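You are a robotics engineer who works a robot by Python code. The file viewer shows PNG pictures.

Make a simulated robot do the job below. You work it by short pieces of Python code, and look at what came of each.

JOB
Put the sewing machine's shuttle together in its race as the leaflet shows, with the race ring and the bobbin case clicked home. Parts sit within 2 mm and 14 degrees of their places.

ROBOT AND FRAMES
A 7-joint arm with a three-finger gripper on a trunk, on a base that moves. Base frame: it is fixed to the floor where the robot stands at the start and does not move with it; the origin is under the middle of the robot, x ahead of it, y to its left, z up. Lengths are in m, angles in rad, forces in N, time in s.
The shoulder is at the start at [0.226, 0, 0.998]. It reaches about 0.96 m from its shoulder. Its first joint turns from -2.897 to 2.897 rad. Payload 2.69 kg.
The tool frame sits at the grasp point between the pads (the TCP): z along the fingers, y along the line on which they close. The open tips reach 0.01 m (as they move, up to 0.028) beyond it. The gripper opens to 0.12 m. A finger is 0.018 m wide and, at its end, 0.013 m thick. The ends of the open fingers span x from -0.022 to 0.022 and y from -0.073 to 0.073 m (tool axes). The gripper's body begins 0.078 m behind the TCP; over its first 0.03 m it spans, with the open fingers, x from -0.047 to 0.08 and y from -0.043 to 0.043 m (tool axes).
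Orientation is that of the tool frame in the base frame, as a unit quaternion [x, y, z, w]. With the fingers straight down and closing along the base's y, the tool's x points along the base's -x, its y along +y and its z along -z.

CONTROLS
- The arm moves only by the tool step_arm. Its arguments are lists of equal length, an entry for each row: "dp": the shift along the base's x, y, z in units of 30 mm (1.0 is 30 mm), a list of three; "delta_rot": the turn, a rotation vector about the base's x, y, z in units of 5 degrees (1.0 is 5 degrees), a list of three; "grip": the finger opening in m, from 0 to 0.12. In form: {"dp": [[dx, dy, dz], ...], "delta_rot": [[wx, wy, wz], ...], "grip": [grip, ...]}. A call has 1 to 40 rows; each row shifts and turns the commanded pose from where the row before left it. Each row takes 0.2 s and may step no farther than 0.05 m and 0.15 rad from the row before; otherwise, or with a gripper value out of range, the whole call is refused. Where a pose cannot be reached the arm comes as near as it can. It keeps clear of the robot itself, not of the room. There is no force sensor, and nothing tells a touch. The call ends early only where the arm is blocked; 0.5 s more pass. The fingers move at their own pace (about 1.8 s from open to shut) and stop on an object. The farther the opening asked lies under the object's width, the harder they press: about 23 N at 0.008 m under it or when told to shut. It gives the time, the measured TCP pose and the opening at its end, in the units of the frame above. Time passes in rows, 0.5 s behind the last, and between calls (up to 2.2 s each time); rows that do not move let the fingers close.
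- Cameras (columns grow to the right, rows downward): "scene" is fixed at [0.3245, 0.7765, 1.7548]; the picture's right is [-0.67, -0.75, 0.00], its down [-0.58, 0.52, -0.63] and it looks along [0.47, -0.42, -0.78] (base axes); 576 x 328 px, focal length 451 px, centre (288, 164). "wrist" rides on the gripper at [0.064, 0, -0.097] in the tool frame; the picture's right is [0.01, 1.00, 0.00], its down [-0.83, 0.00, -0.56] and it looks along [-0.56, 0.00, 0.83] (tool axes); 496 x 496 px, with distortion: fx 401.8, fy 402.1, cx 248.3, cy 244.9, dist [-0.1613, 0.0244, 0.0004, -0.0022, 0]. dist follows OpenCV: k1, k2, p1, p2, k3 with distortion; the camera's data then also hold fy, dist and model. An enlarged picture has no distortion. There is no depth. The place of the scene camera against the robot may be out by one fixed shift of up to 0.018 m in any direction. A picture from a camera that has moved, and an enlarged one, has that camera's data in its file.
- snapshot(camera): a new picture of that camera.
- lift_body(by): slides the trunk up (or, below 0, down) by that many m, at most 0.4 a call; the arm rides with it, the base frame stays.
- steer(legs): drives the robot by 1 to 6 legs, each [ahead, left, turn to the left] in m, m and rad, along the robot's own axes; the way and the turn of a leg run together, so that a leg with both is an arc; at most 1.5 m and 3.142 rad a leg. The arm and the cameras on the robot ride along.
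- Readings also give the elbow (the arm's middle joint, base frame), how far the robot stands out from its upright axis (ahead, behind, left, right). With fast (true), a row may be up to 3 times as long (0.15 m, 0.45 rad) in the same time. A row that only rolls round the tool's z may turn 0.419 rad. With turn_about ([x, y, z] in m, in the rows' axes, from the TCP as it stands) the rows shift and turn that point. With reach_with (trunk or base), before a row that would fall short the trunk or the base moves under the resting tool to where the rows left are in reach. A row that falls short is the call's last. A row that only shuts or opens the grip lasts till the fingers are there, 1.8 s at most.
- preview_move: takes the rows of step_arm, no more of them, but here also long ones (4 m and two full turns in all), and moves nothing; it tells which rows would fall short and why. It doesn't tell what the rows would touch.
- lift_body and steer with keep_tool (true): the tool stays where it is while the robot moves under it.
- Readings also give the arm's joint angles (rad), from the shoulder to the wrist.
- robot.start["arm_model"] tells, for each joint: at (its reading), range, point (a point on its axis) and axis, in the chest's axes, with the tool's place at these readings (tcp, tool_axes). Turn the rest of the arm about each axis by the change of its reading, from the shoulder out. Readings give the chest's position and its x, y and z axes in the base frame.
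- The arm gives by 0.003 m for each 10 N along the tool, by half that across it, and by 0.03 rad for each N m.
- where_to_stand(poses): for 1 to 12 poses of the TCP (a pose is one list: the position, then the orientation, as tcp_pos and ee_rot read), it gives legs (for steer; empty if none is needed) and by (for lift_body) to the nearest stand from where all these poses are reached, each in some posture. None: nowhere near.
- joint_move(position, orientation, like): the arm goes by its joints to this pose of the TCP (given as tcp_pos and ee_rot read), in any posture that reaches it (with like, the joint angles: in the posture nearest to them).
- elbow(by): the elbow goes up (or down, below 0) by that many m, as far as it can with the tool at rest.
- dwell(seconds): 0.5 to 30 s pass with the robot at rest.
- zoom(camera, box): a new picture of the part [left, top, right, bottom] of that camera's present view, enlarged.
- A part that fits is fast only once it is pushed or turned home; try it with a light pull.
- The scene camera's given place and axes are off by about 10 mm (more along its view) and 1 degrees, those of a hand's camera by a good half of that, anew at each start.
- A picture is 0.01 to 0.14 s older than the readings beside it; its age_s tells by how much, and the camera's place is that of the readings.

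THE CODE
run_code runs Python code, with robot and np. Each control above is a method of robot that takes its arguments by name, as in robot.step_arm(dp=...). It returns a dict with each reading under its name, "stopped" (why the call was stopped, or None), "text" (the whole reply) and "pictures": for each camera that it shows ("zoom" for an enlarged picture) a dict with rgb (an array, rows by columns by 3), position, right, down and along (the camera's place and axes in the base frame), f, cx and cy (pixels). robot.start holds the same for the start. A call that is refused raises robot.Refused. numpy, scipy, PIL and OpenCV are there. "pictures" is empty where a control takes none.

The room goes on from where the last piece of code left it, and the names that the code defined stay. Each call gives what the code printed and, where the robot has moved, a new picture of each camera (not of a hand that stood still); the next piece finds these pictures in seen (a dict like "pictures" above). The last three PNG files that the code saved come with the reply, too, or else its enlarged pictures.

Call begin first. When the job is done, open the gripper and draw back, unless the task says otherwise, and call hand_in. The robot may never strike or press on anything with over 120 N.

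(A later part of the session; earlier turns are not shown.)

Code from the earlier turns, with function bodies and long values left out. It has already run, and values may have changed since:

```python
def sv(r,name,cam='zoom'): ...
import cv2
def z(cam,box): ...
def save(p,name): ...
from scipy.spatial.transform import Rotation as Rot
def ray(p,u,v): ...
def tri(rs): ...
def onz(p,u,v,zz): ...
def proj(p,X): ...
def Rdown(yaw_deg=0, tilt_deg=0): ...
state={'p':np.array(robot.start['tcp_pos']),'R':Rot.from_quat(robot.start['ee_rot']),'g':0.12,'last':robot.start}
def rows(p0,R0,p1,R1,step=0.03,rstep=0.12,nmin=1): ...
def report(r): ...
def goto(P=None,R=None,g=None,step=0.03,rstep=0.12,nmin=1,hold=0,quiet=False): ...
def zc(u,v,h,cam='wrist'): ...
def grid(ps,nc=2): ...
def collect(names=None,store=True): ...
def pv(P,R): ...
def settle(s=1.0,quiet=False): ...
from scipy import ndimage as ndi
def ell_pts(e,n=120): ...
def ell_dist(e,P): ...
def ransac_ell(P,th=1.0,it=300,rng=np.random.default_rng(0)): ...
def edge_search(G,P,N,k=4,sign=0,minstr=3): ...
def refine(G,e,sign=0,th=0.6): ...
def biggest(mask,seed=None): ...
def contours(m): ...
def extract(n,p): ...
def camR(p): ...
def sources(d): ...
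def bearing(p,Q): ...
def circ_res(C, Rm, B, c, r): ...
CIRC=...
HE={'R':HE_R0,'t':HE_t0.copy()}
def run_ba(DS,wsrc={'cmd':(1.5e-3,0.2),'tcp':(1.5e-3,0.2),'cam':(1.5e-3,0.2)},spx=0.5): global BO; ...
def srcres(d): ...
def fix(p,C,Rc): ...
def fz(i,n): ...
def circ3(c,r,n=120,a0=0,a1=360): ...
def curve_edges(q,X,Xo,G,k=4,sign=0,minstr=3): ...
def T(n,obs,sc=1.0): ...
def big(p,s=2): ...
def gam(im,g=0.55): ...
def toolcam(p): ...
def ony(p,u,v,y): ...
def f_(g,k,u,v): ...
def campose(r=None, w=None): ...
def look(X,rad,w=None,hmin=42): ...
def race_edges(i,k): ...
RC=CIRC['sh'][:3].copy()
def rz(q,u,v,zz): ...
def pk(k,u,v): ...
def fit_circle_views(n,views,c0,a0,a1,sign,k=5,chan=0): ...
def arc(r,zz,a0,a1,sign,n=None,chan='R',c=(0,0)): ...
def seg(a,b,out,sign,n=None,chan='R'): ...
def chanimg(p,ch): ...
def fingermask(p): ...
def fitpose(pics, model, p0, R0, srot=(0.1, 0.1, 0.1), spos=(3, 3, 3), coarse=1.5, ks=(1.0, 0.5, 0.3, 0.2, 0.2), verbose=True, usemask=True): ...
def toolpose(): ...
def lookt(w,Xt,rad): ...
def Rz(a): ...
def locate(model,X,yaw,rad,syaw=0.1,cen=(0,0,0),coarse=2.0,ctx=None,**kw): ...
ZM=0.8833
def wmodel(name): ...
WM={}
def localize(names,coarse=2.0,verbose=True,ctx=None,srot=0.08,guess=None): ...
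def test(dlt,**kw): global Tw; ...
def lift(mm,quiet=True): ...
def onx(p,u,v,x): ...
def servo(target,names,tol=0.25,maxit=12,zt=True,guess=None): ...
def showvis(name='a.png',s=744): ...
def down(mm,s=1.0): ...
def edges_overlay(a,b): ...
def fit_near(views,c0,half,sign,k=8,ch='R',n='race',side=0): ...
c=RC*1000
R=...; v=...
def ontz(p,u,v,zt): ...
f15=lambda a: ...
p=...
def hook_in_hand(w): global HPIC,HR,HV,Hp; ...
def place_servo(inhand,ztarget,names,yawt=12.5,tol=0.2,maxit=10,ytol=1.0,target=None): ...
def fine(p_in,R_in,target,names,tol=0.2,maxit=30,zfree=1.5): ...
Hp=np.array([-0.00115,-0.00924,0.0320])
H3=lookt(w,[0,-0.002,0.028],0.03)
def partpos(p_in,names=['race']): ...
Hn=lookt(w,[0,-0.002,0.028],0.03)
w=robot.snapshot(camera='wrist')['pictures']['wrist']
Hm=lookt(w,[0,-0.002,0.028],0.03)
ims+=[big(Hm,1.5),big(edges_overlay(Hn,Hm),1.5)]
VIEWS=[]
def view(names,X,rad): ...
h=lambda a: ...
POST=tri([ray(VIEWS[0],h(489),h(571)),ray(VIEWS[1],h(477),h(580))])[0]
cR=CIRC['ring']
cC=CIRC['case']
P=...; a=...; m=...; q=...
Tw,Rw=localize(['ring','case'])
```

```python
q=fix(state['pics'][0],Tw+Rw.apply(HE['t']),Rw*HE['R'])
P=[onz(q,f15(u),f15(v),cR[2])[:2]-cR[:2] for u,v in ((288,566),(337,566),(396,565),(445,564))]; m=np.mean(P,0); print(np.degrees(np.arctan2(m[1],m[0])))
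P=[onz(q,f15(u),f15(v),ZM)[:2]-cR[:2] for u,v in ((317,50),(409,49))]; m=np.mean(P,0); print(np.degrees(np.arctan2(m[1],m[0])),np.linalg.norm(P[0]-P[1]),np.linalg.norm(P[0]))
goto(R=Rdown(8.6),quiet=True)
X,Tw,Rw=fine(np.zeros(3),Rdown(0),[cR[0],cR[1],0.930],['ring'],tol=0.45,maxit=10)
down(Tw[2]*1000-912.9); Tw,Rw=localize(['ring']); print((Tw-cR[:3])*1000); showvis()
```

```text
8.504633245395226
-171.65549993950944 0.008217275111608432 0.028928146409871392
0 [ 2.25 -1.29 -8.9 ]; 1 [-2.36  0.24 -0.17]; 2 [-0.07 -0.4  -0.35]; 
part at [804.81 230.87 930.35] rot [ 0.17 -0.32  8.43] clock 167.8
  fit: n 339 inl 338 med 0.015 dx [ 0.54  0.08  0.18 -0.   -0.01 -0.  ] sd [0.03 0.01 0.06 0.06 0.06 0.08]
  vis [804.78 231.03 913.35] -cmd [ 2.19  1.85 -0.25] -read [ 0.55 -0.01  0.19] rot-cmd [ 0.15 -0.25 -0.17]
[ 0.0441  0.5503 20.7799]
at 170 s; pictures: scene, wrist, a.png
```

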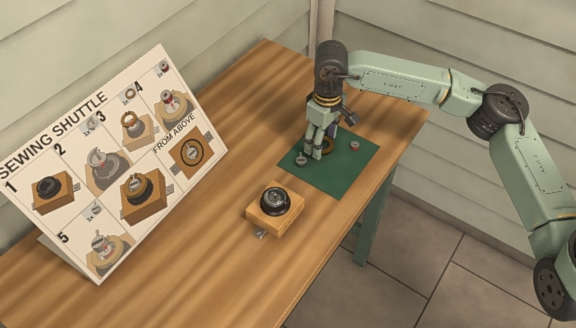

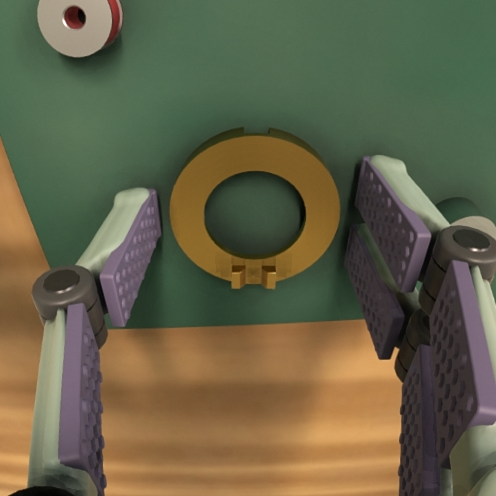

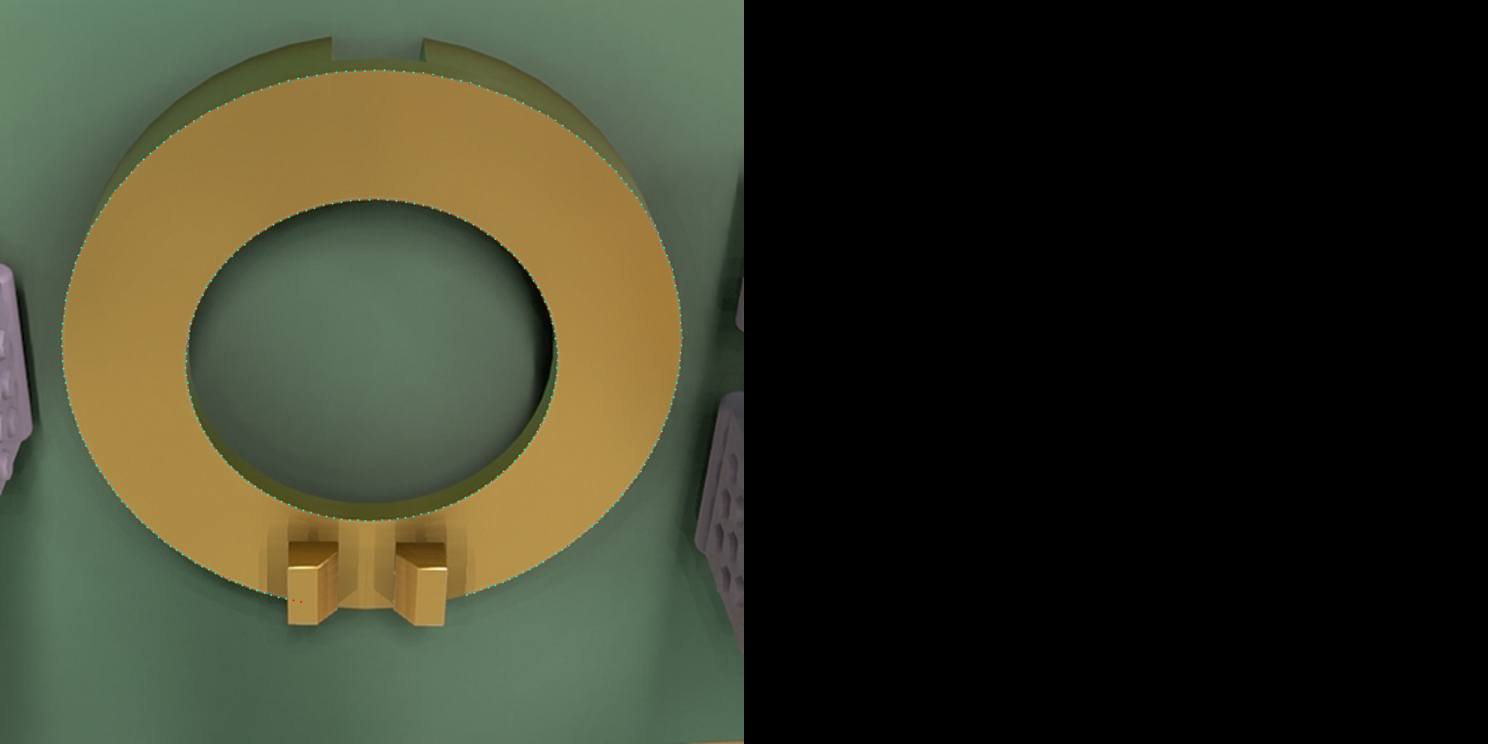

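```python
RING=[arc(28.98,9.3,20,340,-1),arc(17.4,9.3,0,360,1),
      seg((20.6,-7.95,13.3),(27.6,-7.95,13.3),(0,-1,0),-1,n=12),seg((20.6,7.95,13.3),(27.6,7.95,13.3),(0,1,0),-1,n=12)]
RING[0]=arc(cR[3]*1000,9.3,20,340,-1); RING[1]=arc(cR[4]*1000,9.3,0,360,1)
Gp=Rw.inv().apply(np.r_[cR[:2],cR[2]-0.0093]-Tw); GR=Rw.inv()*Rz(8.4)
def ring_in_hand(w=None,tilt=0.5,verbose=True):
    global Gp,GR,GV,GPIC
    w=w or robot.snapshot(camera='wrist')['pictures']['wrist']
    GPIC=lookt(w,[0,0,0.024],0.038)
    Gp,GR,v=fitpose([GPIC],RING,Gp,GR,srot=(tilt,tilt,2),spos=(1,1,1),coarse=1.0,verbose=verbose); GV=v[0]
    if verbose: print('  ring in hand',(Gp*1000).round(2),(Rdown(0).inv()*GR).as_euler('xyz',degrees=True).round(2))
    return Gp,GR
ring_in_hand()
goto(g=0.061,hold=1); r=goto(g=0.050,hold=3); r=settle(0.5)
ring_in_hand()
down(-20); print(state['last']['grip_width'],state['last']['trunk travel left (down, up)']); ring_in_hand(); save(GV,'a.png')
```

```text
fit: n 362 inl 352 med 0.016 dx [-0.01 -0.01  0.01 -0.01 -0.03  0.16] sd [0.05 0.01 0.07 0.09 0.1  0.11]
  ring in hand [ 0.26 -0.61 30.09] [-0.12  0.23  0.13]
tcp [0.8038 0.2315 0.9136] err mm [1.2063 2.3195 0.0009] roterr deg [ 0.14 -0.33 -0.22] grip 0.0608 stopped None
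tcp [0.8037 0.2314 0.9137] err mm [1.1063 2.2195 0.1009] roterr deg [-0.09 -0.35 -0.22] grip 0.0572 stopped None
tcp [0.8037 0.2314 0.9137] err mm [1.1063 2.2195 0.1009] roterr deg [-0.09 -0.35 -0.22] grip 0.0572 stopped None
  fit: n 342 inl 328 med 0.017 dx [-0.    0.79  0.08  0.12  0.02 -0.13] sd [0.05 0.02 0.08 0.09 0.11 0.12]
  ring in hand [ 0.25  0.19 30.17] [ 0.01  0.25 -0.  ]
0.0572 [-0.598, 0.015]
  fit: n 342 inl 324 med 0.018 dx [-0.01  0.    0.02 -0.02 -0.02  0.02] sd [0.06 0.02 0.08 0.09 0.11 0.12]
  ring in hand [ 0.24  0.19 30.19] [-0.01  0.23  0.02]
at 174 s; pictures: scene, wrist, a.png
```

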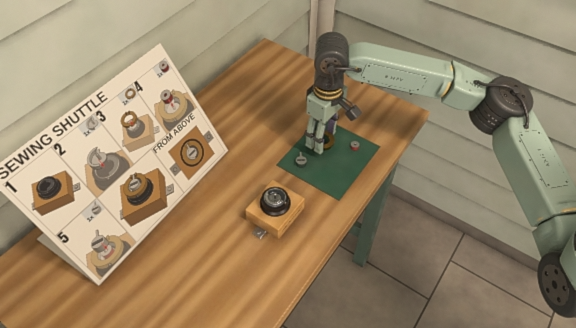

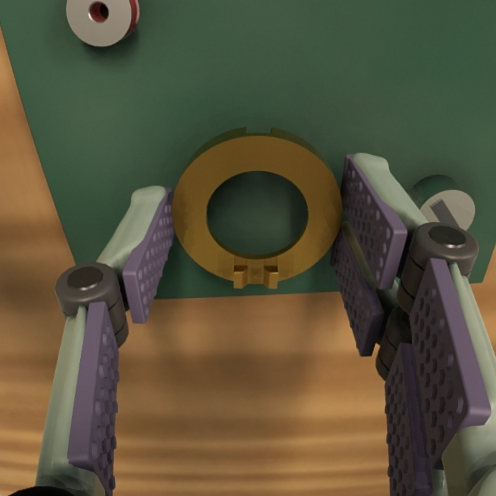

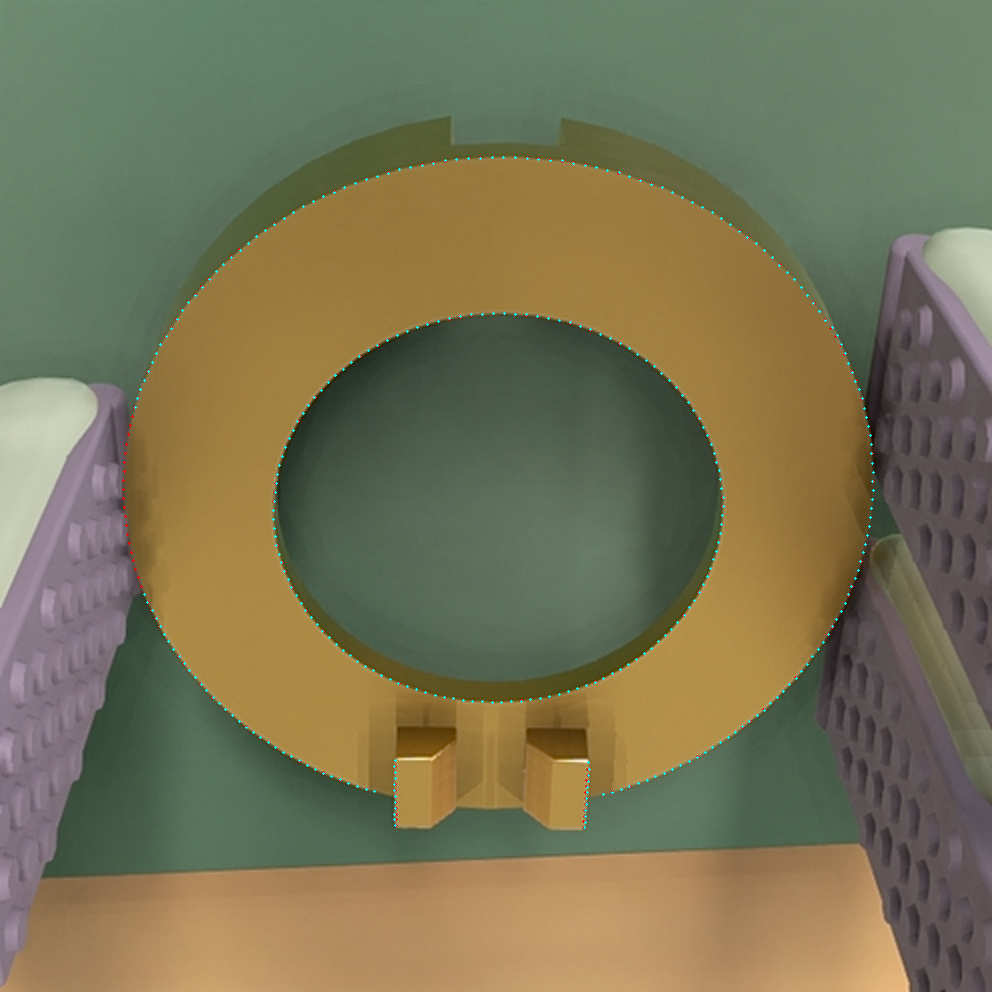

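```python
OCC=[]
_fm=fingermask
def fingermask(p):
    m=_fm(p)
    for Xs in OCC:
        mm=np.zeros(m.shape,np.uint8); P=proj(toolcam(p),Xs); cv2.fillConvexPoly(mm,cv2.convexHull(P.astype(np.float32))[:,0].round().astype(np.int32),1); m=m|(mm>0)
    return m
def cyl(p,R,r,h): return R.apply(np.vstack([circ3([0,0,-0.0002],r,40),circ3([0,0,h],r,40)]))+p
def with_occ(f,*a,occ=None,**k):
    OCC[:]=occ
    try: return f(*a,**k)
    finally: OCC[:]=[]
goto(state['p']+[0,0,0.072],quiet=True)
goto((RC[0]-0.002,RC[1]-0.001,1.002),Rdown(12.7),step=0.02); settle(0.5,True)
ring_in_hand()
Tw,Rw=with_occ(localize,['race'],occ=[cyl(Gp,GR,0.0294,0.0095)]); print((Tw+Rw.apply(Gp)-RC)*1000,(Rw*GR).as_euler('xyz',degrees=True))
save(np.hstack([state['vis'][0],GV]),'a.png')
```

```text
tcp [0.7388 0.4457 1.0025] err mm [2.7288 2.1962 0.5   ] roterr deg [-0.05 -0.58 -0.41] grip 0.0572 stopped None
  fit: n 181 inl 170 med 0.015 dx [ 0.1  -0.01 -0.13 -0.05  0.05  0.01] sd [0.09 0.03 0.13 0.15 0.18 0.17]
  ring in hand [ 0.34  0.17 30.06] [-0.06  0.28  0.02]
  fit: n 238 inl 110 med 0.086 dx [-0.49 -0.22 -0.75  0.01  0.07  0.  ] sd [0.05 0.03 0.27 0.07 0.06 0.08]
  vis [ 738.63  445.11 1001.67] -cmd [ 2.56  1.6  -0.33] -read [-0.6   0.12 -0.76] rot-cmd [-0.01 -0.56 -0.44]
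[ 0.4903  0.6938 28.6794] [-0.1942 -0.2664 12.2795]
at 179 s; pictures: scene, wrist, a.png
```

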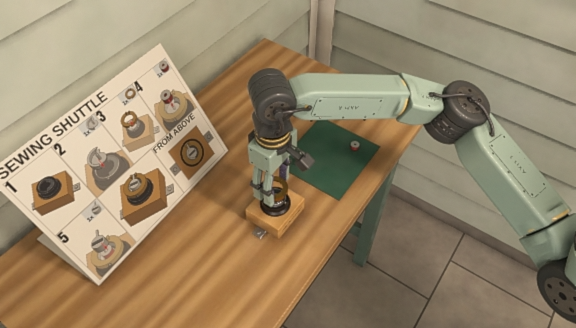

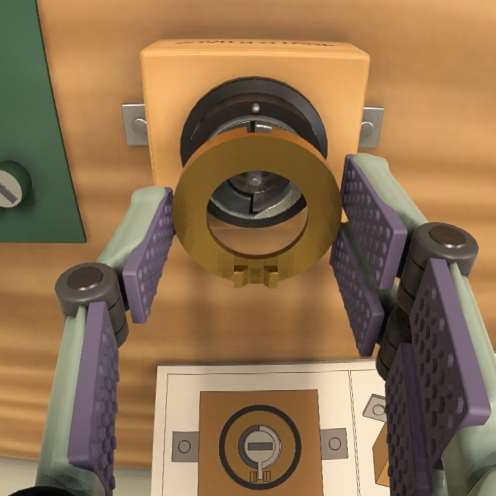

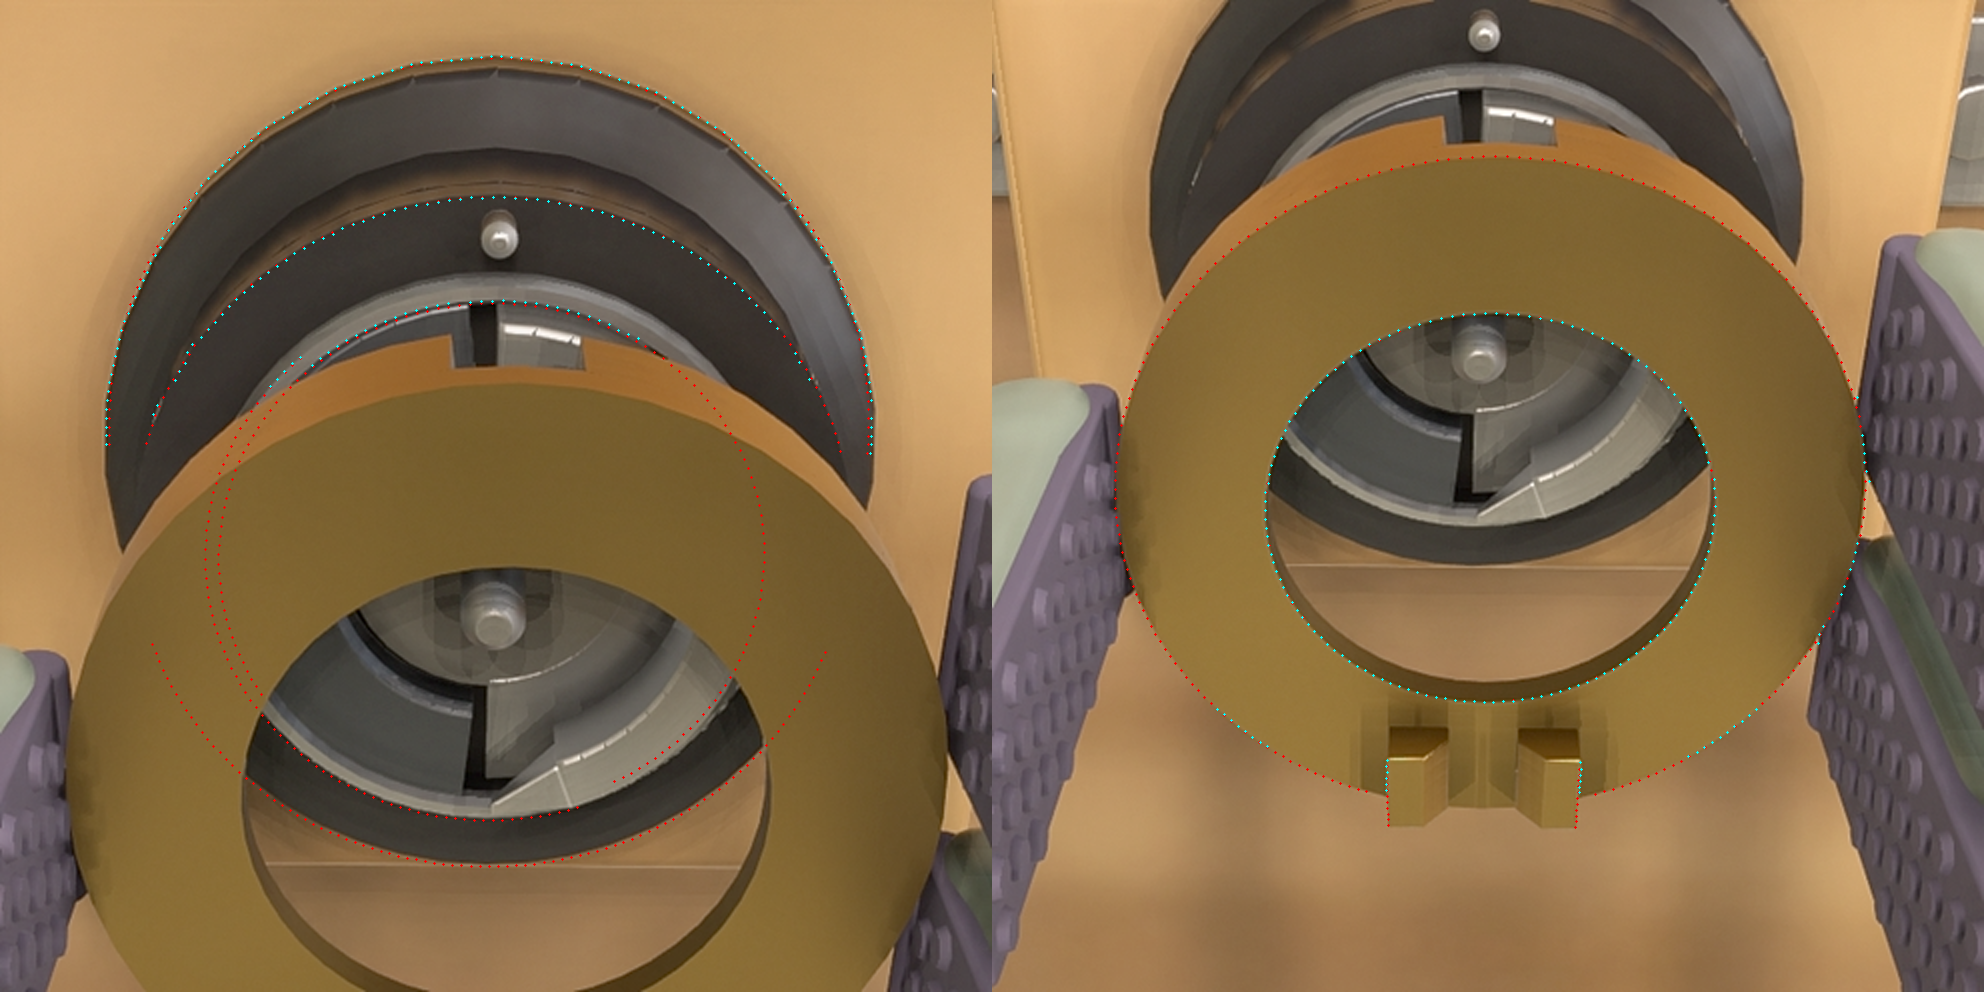

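```python
Gp=np.array([0.00026,0.00018,0.03017]); GR=Rdown(0)*Rot.from_euler('xyz',[0,0.24,0],degrees=True)
def ring_occ():
    out=[]
    for a in range(0,360,30):
        out.append(GR.apply(np.vstack([circ3([0,0,zz],r_,4,a,a+30) for zz in (-0.0002,0.0095) for r_ in (0.0294,0.0170 if zz>0 else 0.025)]+[circ3([0,0,0.006],0.017,4,a,a+30)]))+Gp)
    return out
c=RC*1000
WM['raceA']=([arc(28.92,c[2],192.5-65,192.5+65,1,chan='RB',c=c[:2]),arc(28.92,c[2],12.5-45,12.5+45,1,c=c[:2]),arc(33.96,920.6,192.5-65,192.5+65,1,c=c[:2]),
  arc(22.87,945.0,12.5-60,12.5,-1,c=c[:2]),arc(21.8,945.0,192.5-40,192.5+40,1,c=c[:2])],RC-[0,0,0.008],0.040)
ctx=toolpose()
Tw,Rw=with_occ(localize,['raceA','case'],occ=ring_occ(),ctx=ctx); print((Tw+Rw.apply(Gp)-RC)*1000)
Cw=Tw+Rw.apply(HE['t']); Rcw=Rw*HE['R']
REF=fix(state['pics'][0],Cw,Rcw); wq=fix(ctx[2],Cw,Rcw)
def learn(q,cv,k=5):
    G=chanimg(q,cv['chan']); X=cv['X']; P=proj(q,X); Tn=proj(q,X+cv['T']*1e-4)-P; N=np.c_[Tn[:,1],-Tn[:,0]]; N/=np.linalg.norm(N,axis=1)[:,None]
    N*=np.sign(((proj(q,X+cv['O']*1e-4)-P)*N).sum(1))[:,None]
    Q,ok=edge_search(G,P,N,k,cv['sign'],4)
    Xn=np.array([onz(q,u,v,x[2]) for (u,v),x in zip(Q,X)]); d=((Xn-X)*cv['O']).sum(1)
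    ok&=abs(d-ndi.median_filter(d,7,mode='nearest'))<0.0001
    return dict(cv,X=Xn[ok],T=cv['T'][ok],O=cv['O'][ok])
FL=[learn(REF,arc(33.96,920.6,192.5-68,192.5+68,1,c=c[:2],n=110)),learn(REF,arc(34.0,923,192.5+76,192.5+102,1,c=c[:2],n=25)),learn(REF,arc(34.0,923,192.5-102,192.5-76,1,c=c[:2],n=25)),learn(REF,arc(28.92,c[2],192.5-62,192.5+62,1,chan='RB',c=c[:2]),3)]
print([len(f['X']) for f in FL])
BL=fix(zc(130,124,42),Cw,Rcw); BR=fix(zc(376,128,42),Cw,Rcw)
save(np.hstack([state['vis'][0],np.vstack([BL['rgb'],BR['rgb']])]),'a.png')
```

```text
fit: n 339 inl 223 med 0.036 dx [-0.61 -0.16 -0.11 -0.08  0.06  0.01] sd [0.03 0.02 0.07 0.03 0.05 0.02]
  vis [ 738.53  444.93 1002.31] -cmd [2.46 1.42 0.31] -read [-0.71 -0.06 -0.11] rot-cmd [ 0.07 -0.55 -0.45]
[ 0.4583  0.5817 29.2112]
[104, 25, 20, 65]
at 179 s; pictures: a.png
```

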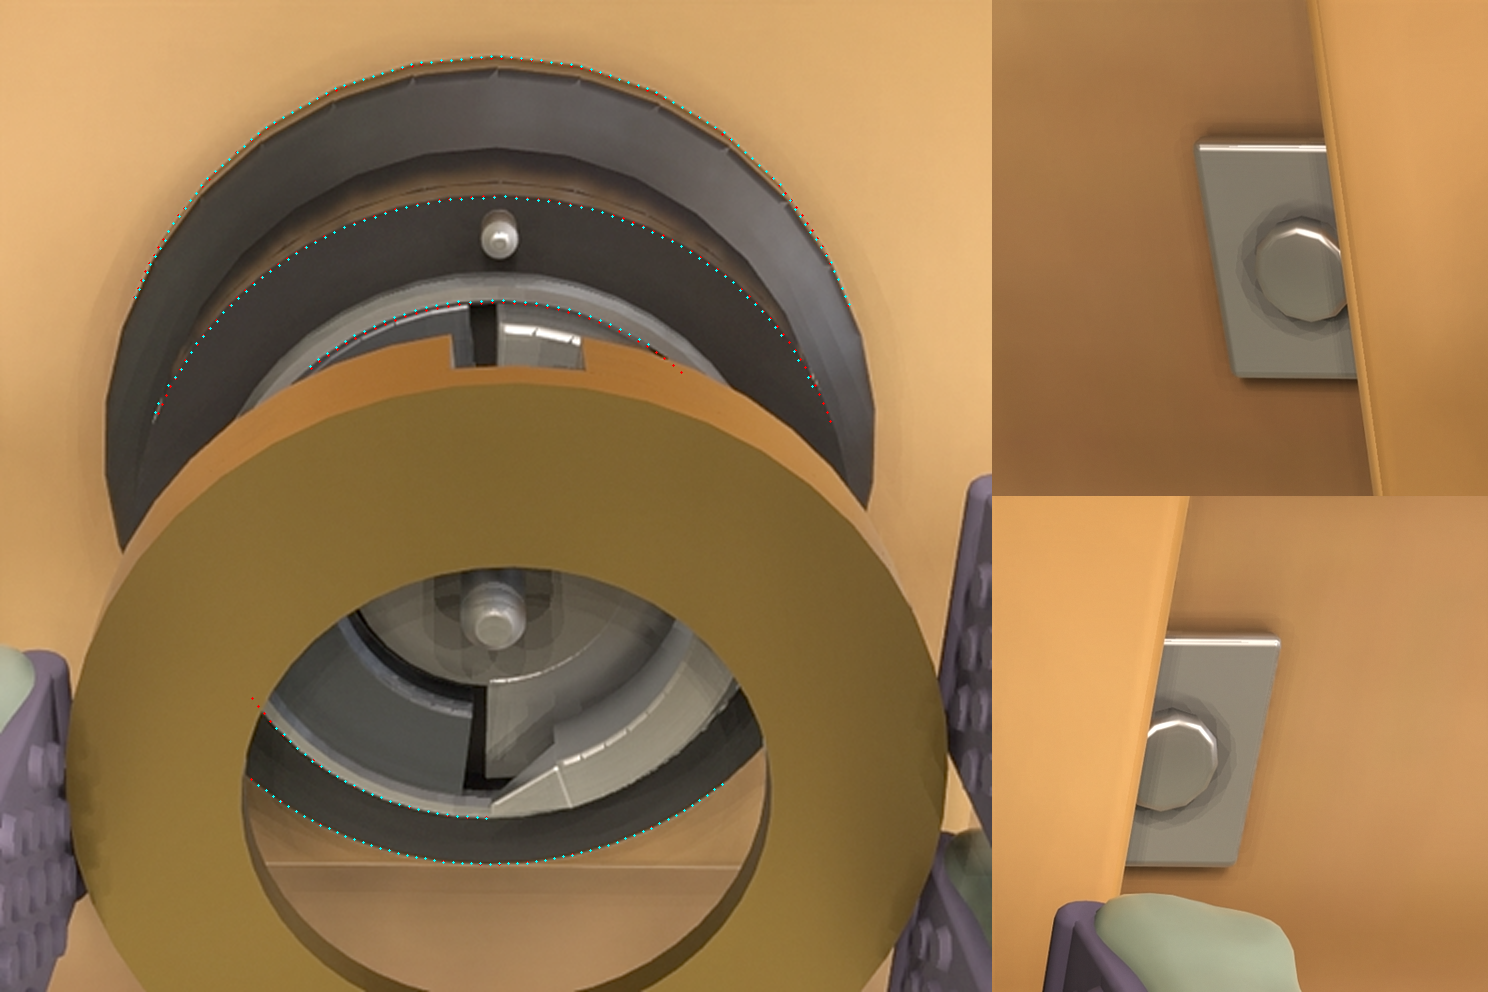

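```python
X,e=tri([ray(BL,245,377),ray(fz(1,'s1'),176,322),ray(fz(9,'s1'),190,306),ray(fz(11,'s1'),191,328)]); print(X*1000,np.array(e)*1000); zb=X[2]
def bseg(q,a,b,out):
    A=onz(q,*a,zb)*1000;B=onz(q,*b,zb)*1000; return learn(q,seg(A,B,Rz(12.5).apply(out),1,n=30,chan='RB'),5)
BLm=[bseg(BL,(206,160),(241,365),(0,-1,0)),bseg(BL,(255,378),(330,379),(1,0,0))]
BRm=[bseg(BR,(286,155),(246,360),(0,1,0)),bseg(BR,(160,369),(235,370),(1,0,0))]
print([len(f['X']) for f in BLm+BRm])
WM['foot']=(FL,RC-[0,0,0.010]+Rz(12.5).apply([-0.008,0,0]),0.040)
WM['bl']=(BLm,BLm[0]['X'].mean(0),0.015); WM['br']=(BRm,BRm[0]['X'].mean(0),0.015)
FB=['foot','bl','br']
OCC[:]=ring_occ()
Tw,Rw=localize(FB); print((Tw+Rw.apply(Gp)-RC)*1000)
goto(R=Rot.from_rotvec(np.radians([0,0.3,0.2]))*state['R'],quiet=True)
X,Tw,Rw=fine(Gp,GR,np.r_[RC[:2],0.952],FB,tol=0.22,maxit=25,zfree=1.2); showvis()
```

```text
[765.385  377.2456 881.606 ] [0.2425 0.3621 0.1837 0.2413]
[30, 30, 30, 30]
  fit: n 331 inl 326 med 0.012 dx [-0.6  -0.18 -0.19 -0.07  0.07 -0.03] sd [0.02 0.02 0.07 0.02 0.03 0.02]
  vis [ 738.53  444.96 1002.24] -cmd [2.46 1.46 0.24] -read [-0.71 -0.03 -0.18] rot-cmd [ 0.06 -0.56 -0.42]
[ 0.4652  0.6073 29.1447]
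0 [ -0.1   -0.81 -19.76]; 1 [ 0.81 -0.16  1.13]; 2 [0.01 0.63 0.28]; 3 [0.04 0.57 0.24]; 4 [-0.68 -0.23  0.52]; 5 [ 0.11 -0.89 -0.31]; 6 [ 0.07 -0.86 -0.29]; 7 [-0.78 -0.14  0.04]; 8 [-0.75 -0.18  0.06]; 9 [-0.74 -0.2   0.04]; 10 [ 0.71 -0.13  0.17]; 11 [-0.2   0.53 -0.41]; 12 [-0.08 -0.96  0.64]; 13 [-0.29  0.71 -0.14]; 14 [0.02 0.94 0.13]; 15 [-0.    0.9   0.37]; 16 [-0.01  0.89  0.32]; 17 [ 0.56  0.35 -0.35]; 18 [ 0.03 -0.66 -0.25]; 19 [ 0.04 -0.58 -0.23]; 20 [ 0.03 -0.59 -0.24]; 21 [-0.77  0.14  0.  ]; 22 [0.7  0.18 0.22]; 23 [0.63 0.22 0.23]; 24 [-0.22  0.21  0.59]; 
part at [738.3  444.29 951.41] rot [ 0.05  0.4  12.79] clock 192.4
at 192 s; pictures: scene, wrist, a.png
```

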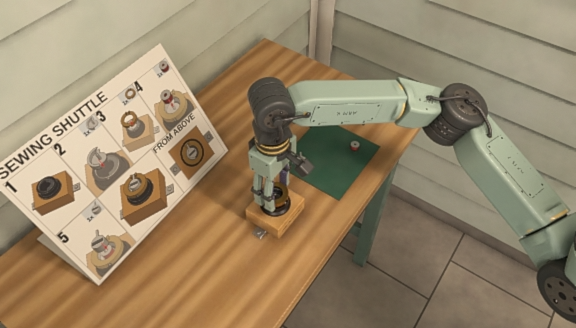

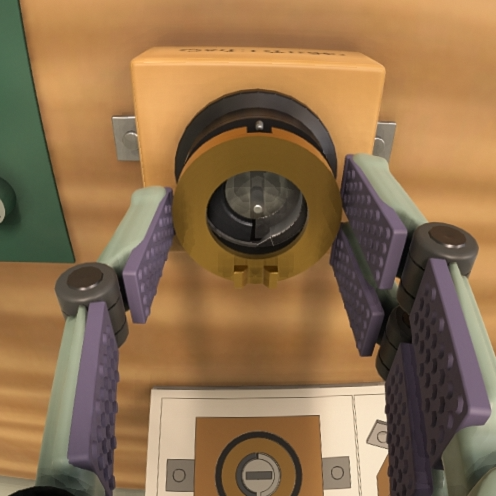

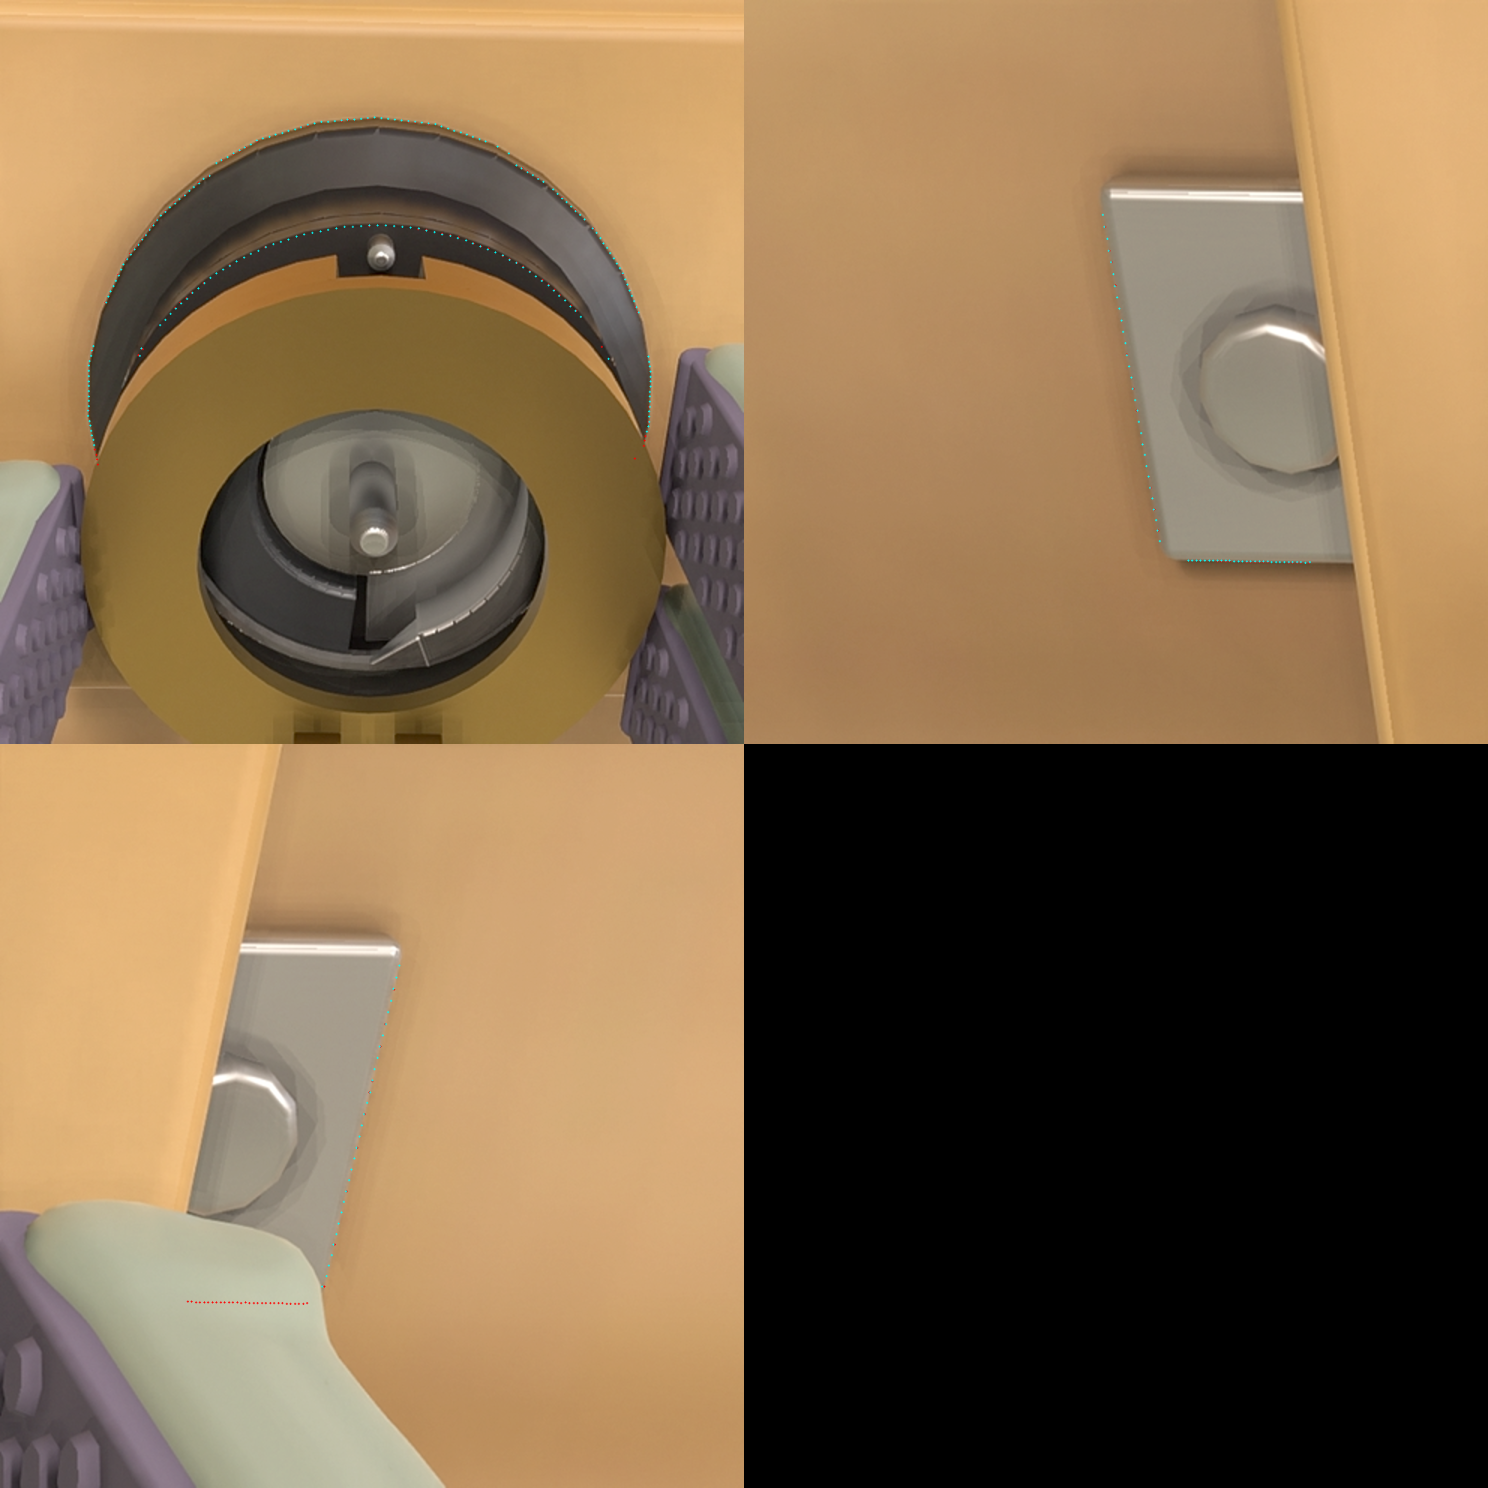

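```python
RING[0]=dict(RING[0],sign=0,chan='RGB'); RING[1]=dict(RING[1],sign=0,chan='RGB')
for k in (2,3): RING[k]=dict(RING[k],sign=0,chan='RGB')
def ring_state():
    ctx=toolpose(); OCC[:]=ring_occ(); Tw,Rw=localize(FB,verbose=False,ctx=ctx); OCC[:]=[]
    ring_in_hand(ctx[2],tilt=1.5,verbose=False)
    X=Tw+Rw.apply(Gp); print('ring',((X-RC)*1000).round(2),'rot',(Rw*GR).as_euler('xyz',degrees=True).round(2),'in hand',(Gp*1000).round(2),'tool-cmd',((Tw-state['p'])*1000).round(2),'grip',state['last']['grip_width'])
    return X
ring_state(); ims=[]
for mm in (4.0,2.0,1.5,1.0):
    down(mm,0.6); X=ring_state(); ims.append(cv2.resize(GV,(744,744),interpolation=cv2.INTER_AREA))
save(grid(ims),'a.png')
```

```text
ring [ 0.25 -0.19  8.41] rot [ 0.06  0.43 12.76] in hand [ 0.23  0.2  30.24] tool-cmd [ 2.64  1.21 -0.9 ] grip 0.0572
ring [ 0.25 -0.17  4.39] rot [ 0.07  0.49 12.78] in hand [ 0.24  0.19 30.21] tool-cmd [ 2.66  1.24 -0.94] grip 0.0572
ring [ 0.24 -0.19  2.33] rot [ 0.03  0.49 12.83] in hand [ 0.25  0.19 30.2 ] tool-cmd [ 2.67  1.22 -1.02] grip 0.0572
ring [ 0.29 -0.2   1.13] rot [ 0.03  0.55 12.83] in hand [ 0.26  0.19 30.2 ] tool-cmd [ 2.74  1.22 -0.73] grip 0.0572
ring [-0.07 -0.04  0.26] rot [ 0.01 -0.03 12.88] in hand [ 0.2   0.19 30.19] tool-cmd [ 2.33  1.38 -0.6 ] grip 0.0572
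at 197 s; pictures: scene, wrist, a.png
```

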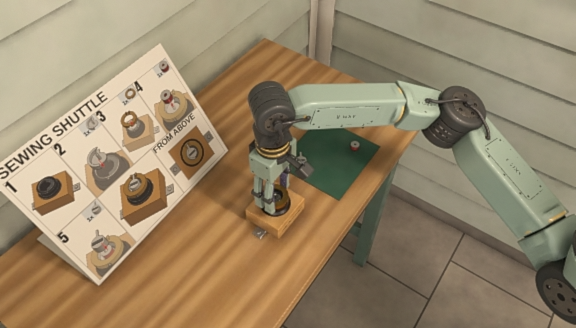

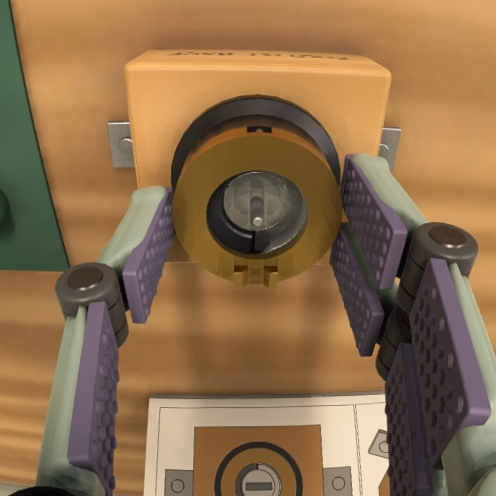

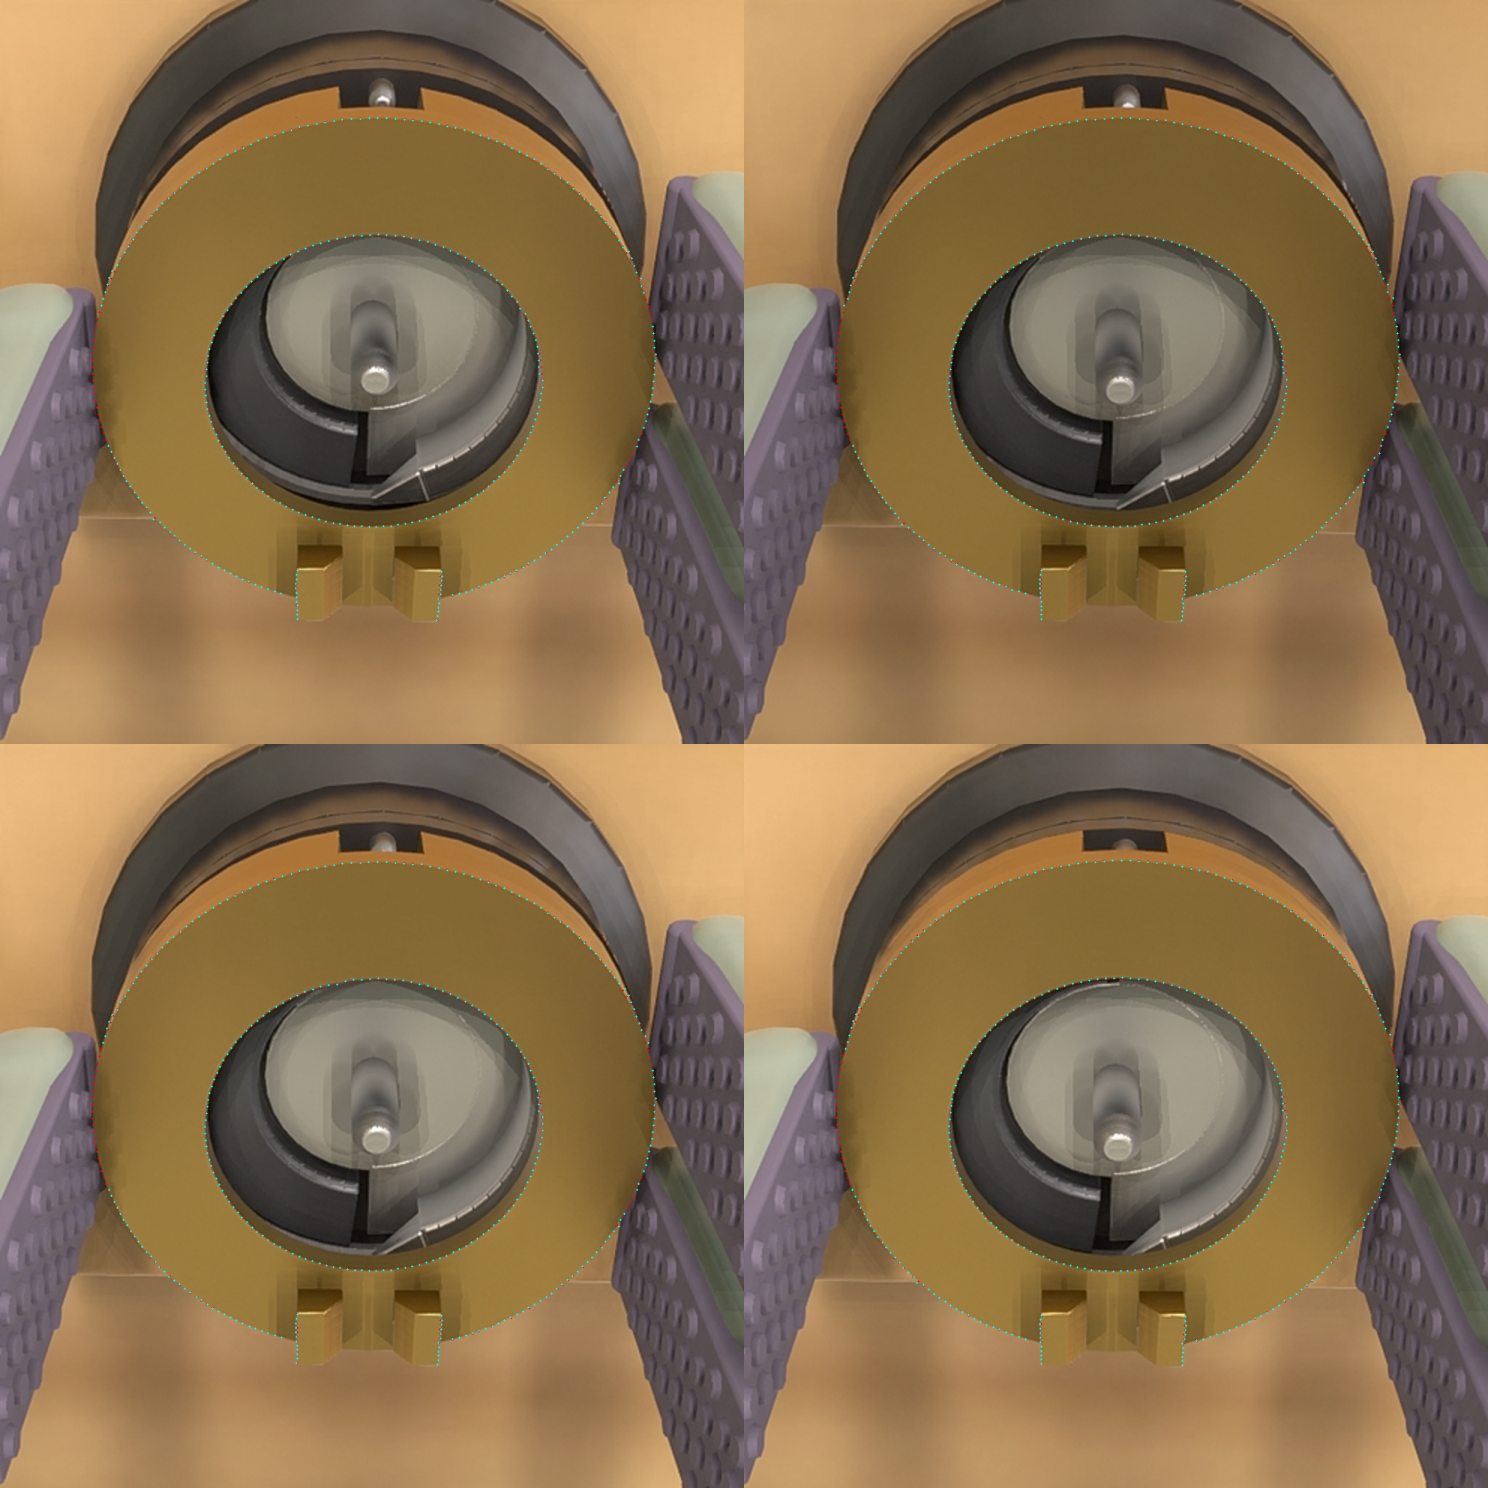

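```python
for mm in (2.0,2.5):
    down(mm,0.6); X=ring_state()
print('back to neutral'); down(-4.5,0.6); X=ring_state()
print('pull')
for mm in (1.0,1.0):
    down(-mm,0.6); X=ring_state()
save(GV,'a.png')
```

```text
ring [-0.07 -0.04  0.26] rot [ 0.01 -0.04 12.88] in hand [ 0.21  0.19 30.19] tool-cmd [2.28 1.37 1.4 ] grip 0.0572
ring [-0.05 -0.04  0.24] rot [ 0.   -0.02 12.81] in hand [ 0.22  0.18 30.09] tool-cmd [2.16 1.29 3.78] grip 0.0572
back to neutral
ring [-0.06 -0.03  0.24] rot [-0.02 -0.04 12.82] in hand [ 0.2   0.18 30.09] tool-cmd [ 2.21  1.33 -0.72] grip 0.0572
pull
ring [-0.06 -0.03  0.24] rot [-0.03 -0.05 12.81] in hand [ 0.2   0.18 30.09] tool-cmd [ 2.23  1.34 -1.72] grip 0.0572
ring [-0.06 -0.03  0.24] rot [-0.03 -0.04 12.81] in hand [ 0.19  0.18 30.09] tool-cmd [ 2.27  1.34 -2.72] grip 0.0572
at 203 s; pictures: scene, wrist, a.png
```

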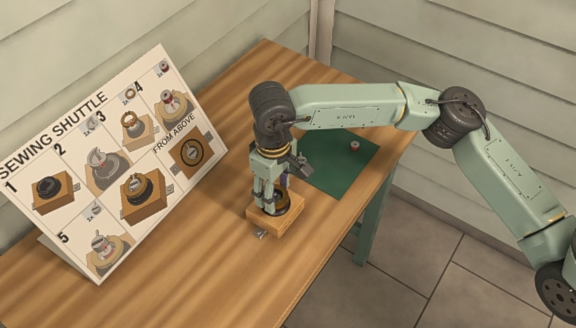

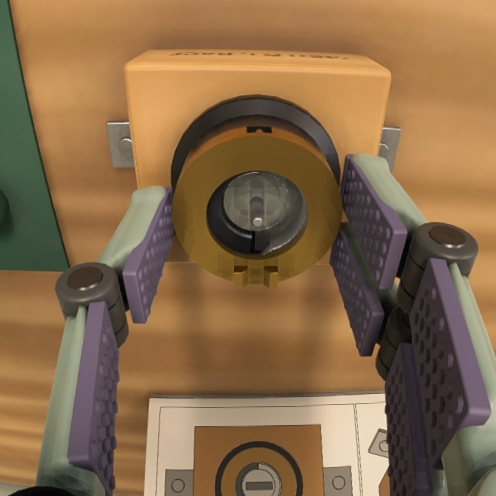

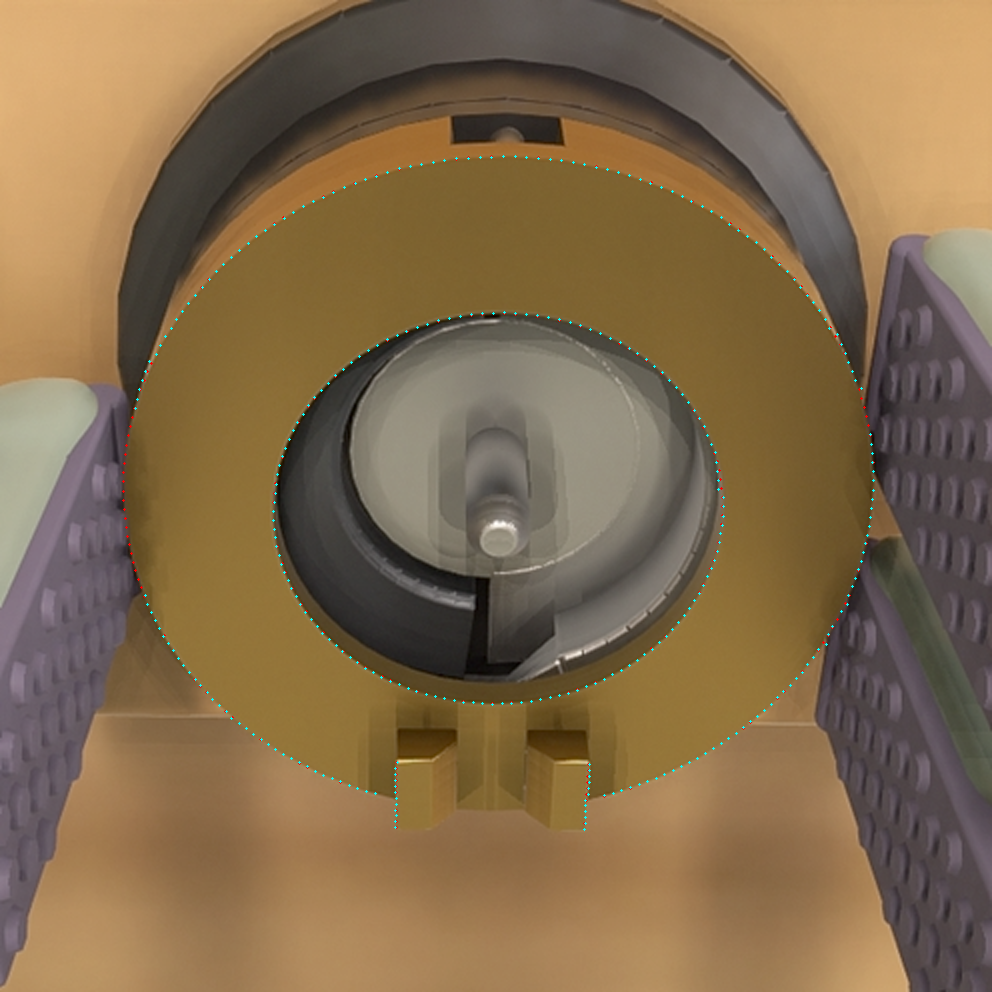

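```python
down(2.0,0.6)
goto(g=0.068,hold=2,quiet=True); settle(0.3,True)
down(-28,0.6); print(state['last']['trunk travel left (down, up)'])
c=RC*1000
# the seated ring becomes a landmark
ctx=toolpose(); Tw,Rw=localize(FB,ctx=ctx)
pic=lookt(ctx[2],Rw.inv().apply(RC+[0,0,0.008]-Tw),0.036)
p,R,v=fitpose([pic],RING,Rw.inv().apply(RC-Tw),Rw.inv()*Rz(12.7),srot=(0.5,0.5,2),coarse=1.0)
RINGP=Tw+Rw.apply(p); print('ring',(RINGP-RC)*1000,(Rw*R).as_euler('xyz',degrees=True)); save(v[0],'a.png')
VR=fix(pic,Tw+Rw.apply(HE['t']),Rw*HE['R'])
cB=CIRC['bobbin']
goto((cB[0]-0.002,cB[1]+0.02,1.0),Rdown(12.7),g=0.031,quiet=True)
goto((cB[0]-0.002,cB[1]-0.001,0.94),hold=1); settle(0.5,True)
Tw,Rw=localize(['bobbin']); showvis('b.png')
```

```text
Traceback (most recent call last):
  File "code50", line 3, in <module>
    goto(g=0.068,hold=2,quiet=True); settle(0.3,True)
                                     ~~~~~~^^^^^^^^^^
  File "code8", line 3, in settle
    r=robot.dwell(seconds=s); state['last']=r
Refused: 0.3 is not a number from 0.5 to 30
at 205 s; pictures: scene, wrist
```

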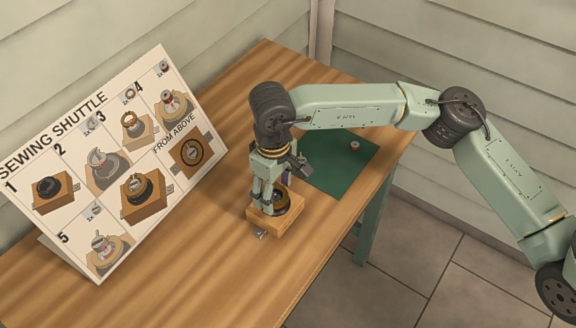

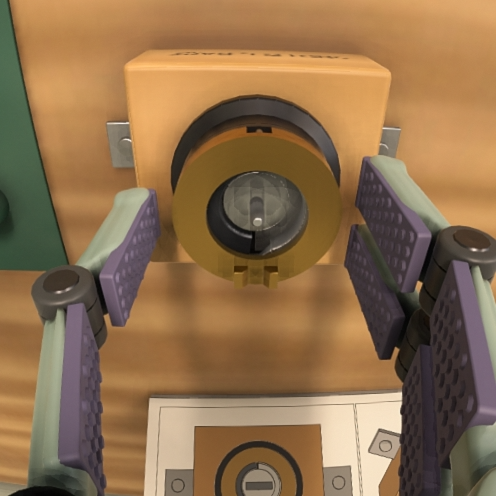

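```python
down(-28,0.6); print(state['last']['trunk travel left (down, up)'])
c=RC*1000
ctx=toolpose(); Tw,Rw=localize(FB,ctx=ctx)
pic=lookt(ctx[2],Rw.inv().apply(RC+[0,0,0.008]-Tw),0.036)
p,R,v=fitpose([pic],RING,Rw.inv().apply(RC-Tw),Rw.inv()*Rz(12.7),srot=(0.5,0.5,2),coarse=1.0)
RINGP=Tw+Rw.apply(p); print('ring',(RINGP-RC)*1000,(Rw*R).as_euler('xyz',degrees=True))
VR=fix(lookt(ctx[2],Rw.inv().apply(POST-Tw),0.012),Tw+Rw.apply(HE['t']),Rw*HE['R'])
save(np.hstack([v[0],big(VR,2)]),'a.png')
cB=CIRC['bobbin']
goto((cB[0]-0.002,cB[1]+0.02,1.0),Rdown(12.7),g=0.031,quiet=True)
goto((cB[0]-0.002,cB[1]-0.001,0.94),hold=1); settle(0.5,True)
Tw,Rw=localize(['bobbin']); showvis('b.png')
```

```text
[-0.613, 0.0]
  fit: n 269 inl 266 med 0.01 dx [ 0.19  0.66 -1.42 -0.01  0.06 -0.06] sd [0.02 0.02 0.07 0.03 0.04 0.03]
  vis [738.37 444.24 996.45] -cmd [ 2.34  1.28 -5.52] -read [ 0.26 -0.59 -1.42] rot-cmd [ 0.12 -0.25 -0.17]
  fit: n 361 inl 334 med 0.028 dx [ 0.07 -0.02 -0.28 -0.02 -0.13  0.16] sd [0.05 0.02 0.08 0.11 0.13 0.1 ]
ring [-0.0629 -0.0393  0.2822] [-0.0193 -0.1349 12.8562]
tcp [0.7513 0.1717 0.9341] err mm [ 3.9718  0.7473 -5.9   ] roterr deg [-0.19 -0.37  0.04] grip 0.0307 stopped None
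  fit: n 82 inl 82 med 0.006 dx [ 0.47 -0.24 -0.27 -0.    0.   -0.  ] sd [0.12 0.03 0.25 0.08 0.08 0.08]
  vis [750.81 171.42 935.31] -cmd [ 3.48  0.47 -4.69] -read [ 0.41  0.34 -0.27] rot-cmd [-0.14 -0.33  0.  ]
at 211 s; pictures: scene, wrist, a.png, b.png
```

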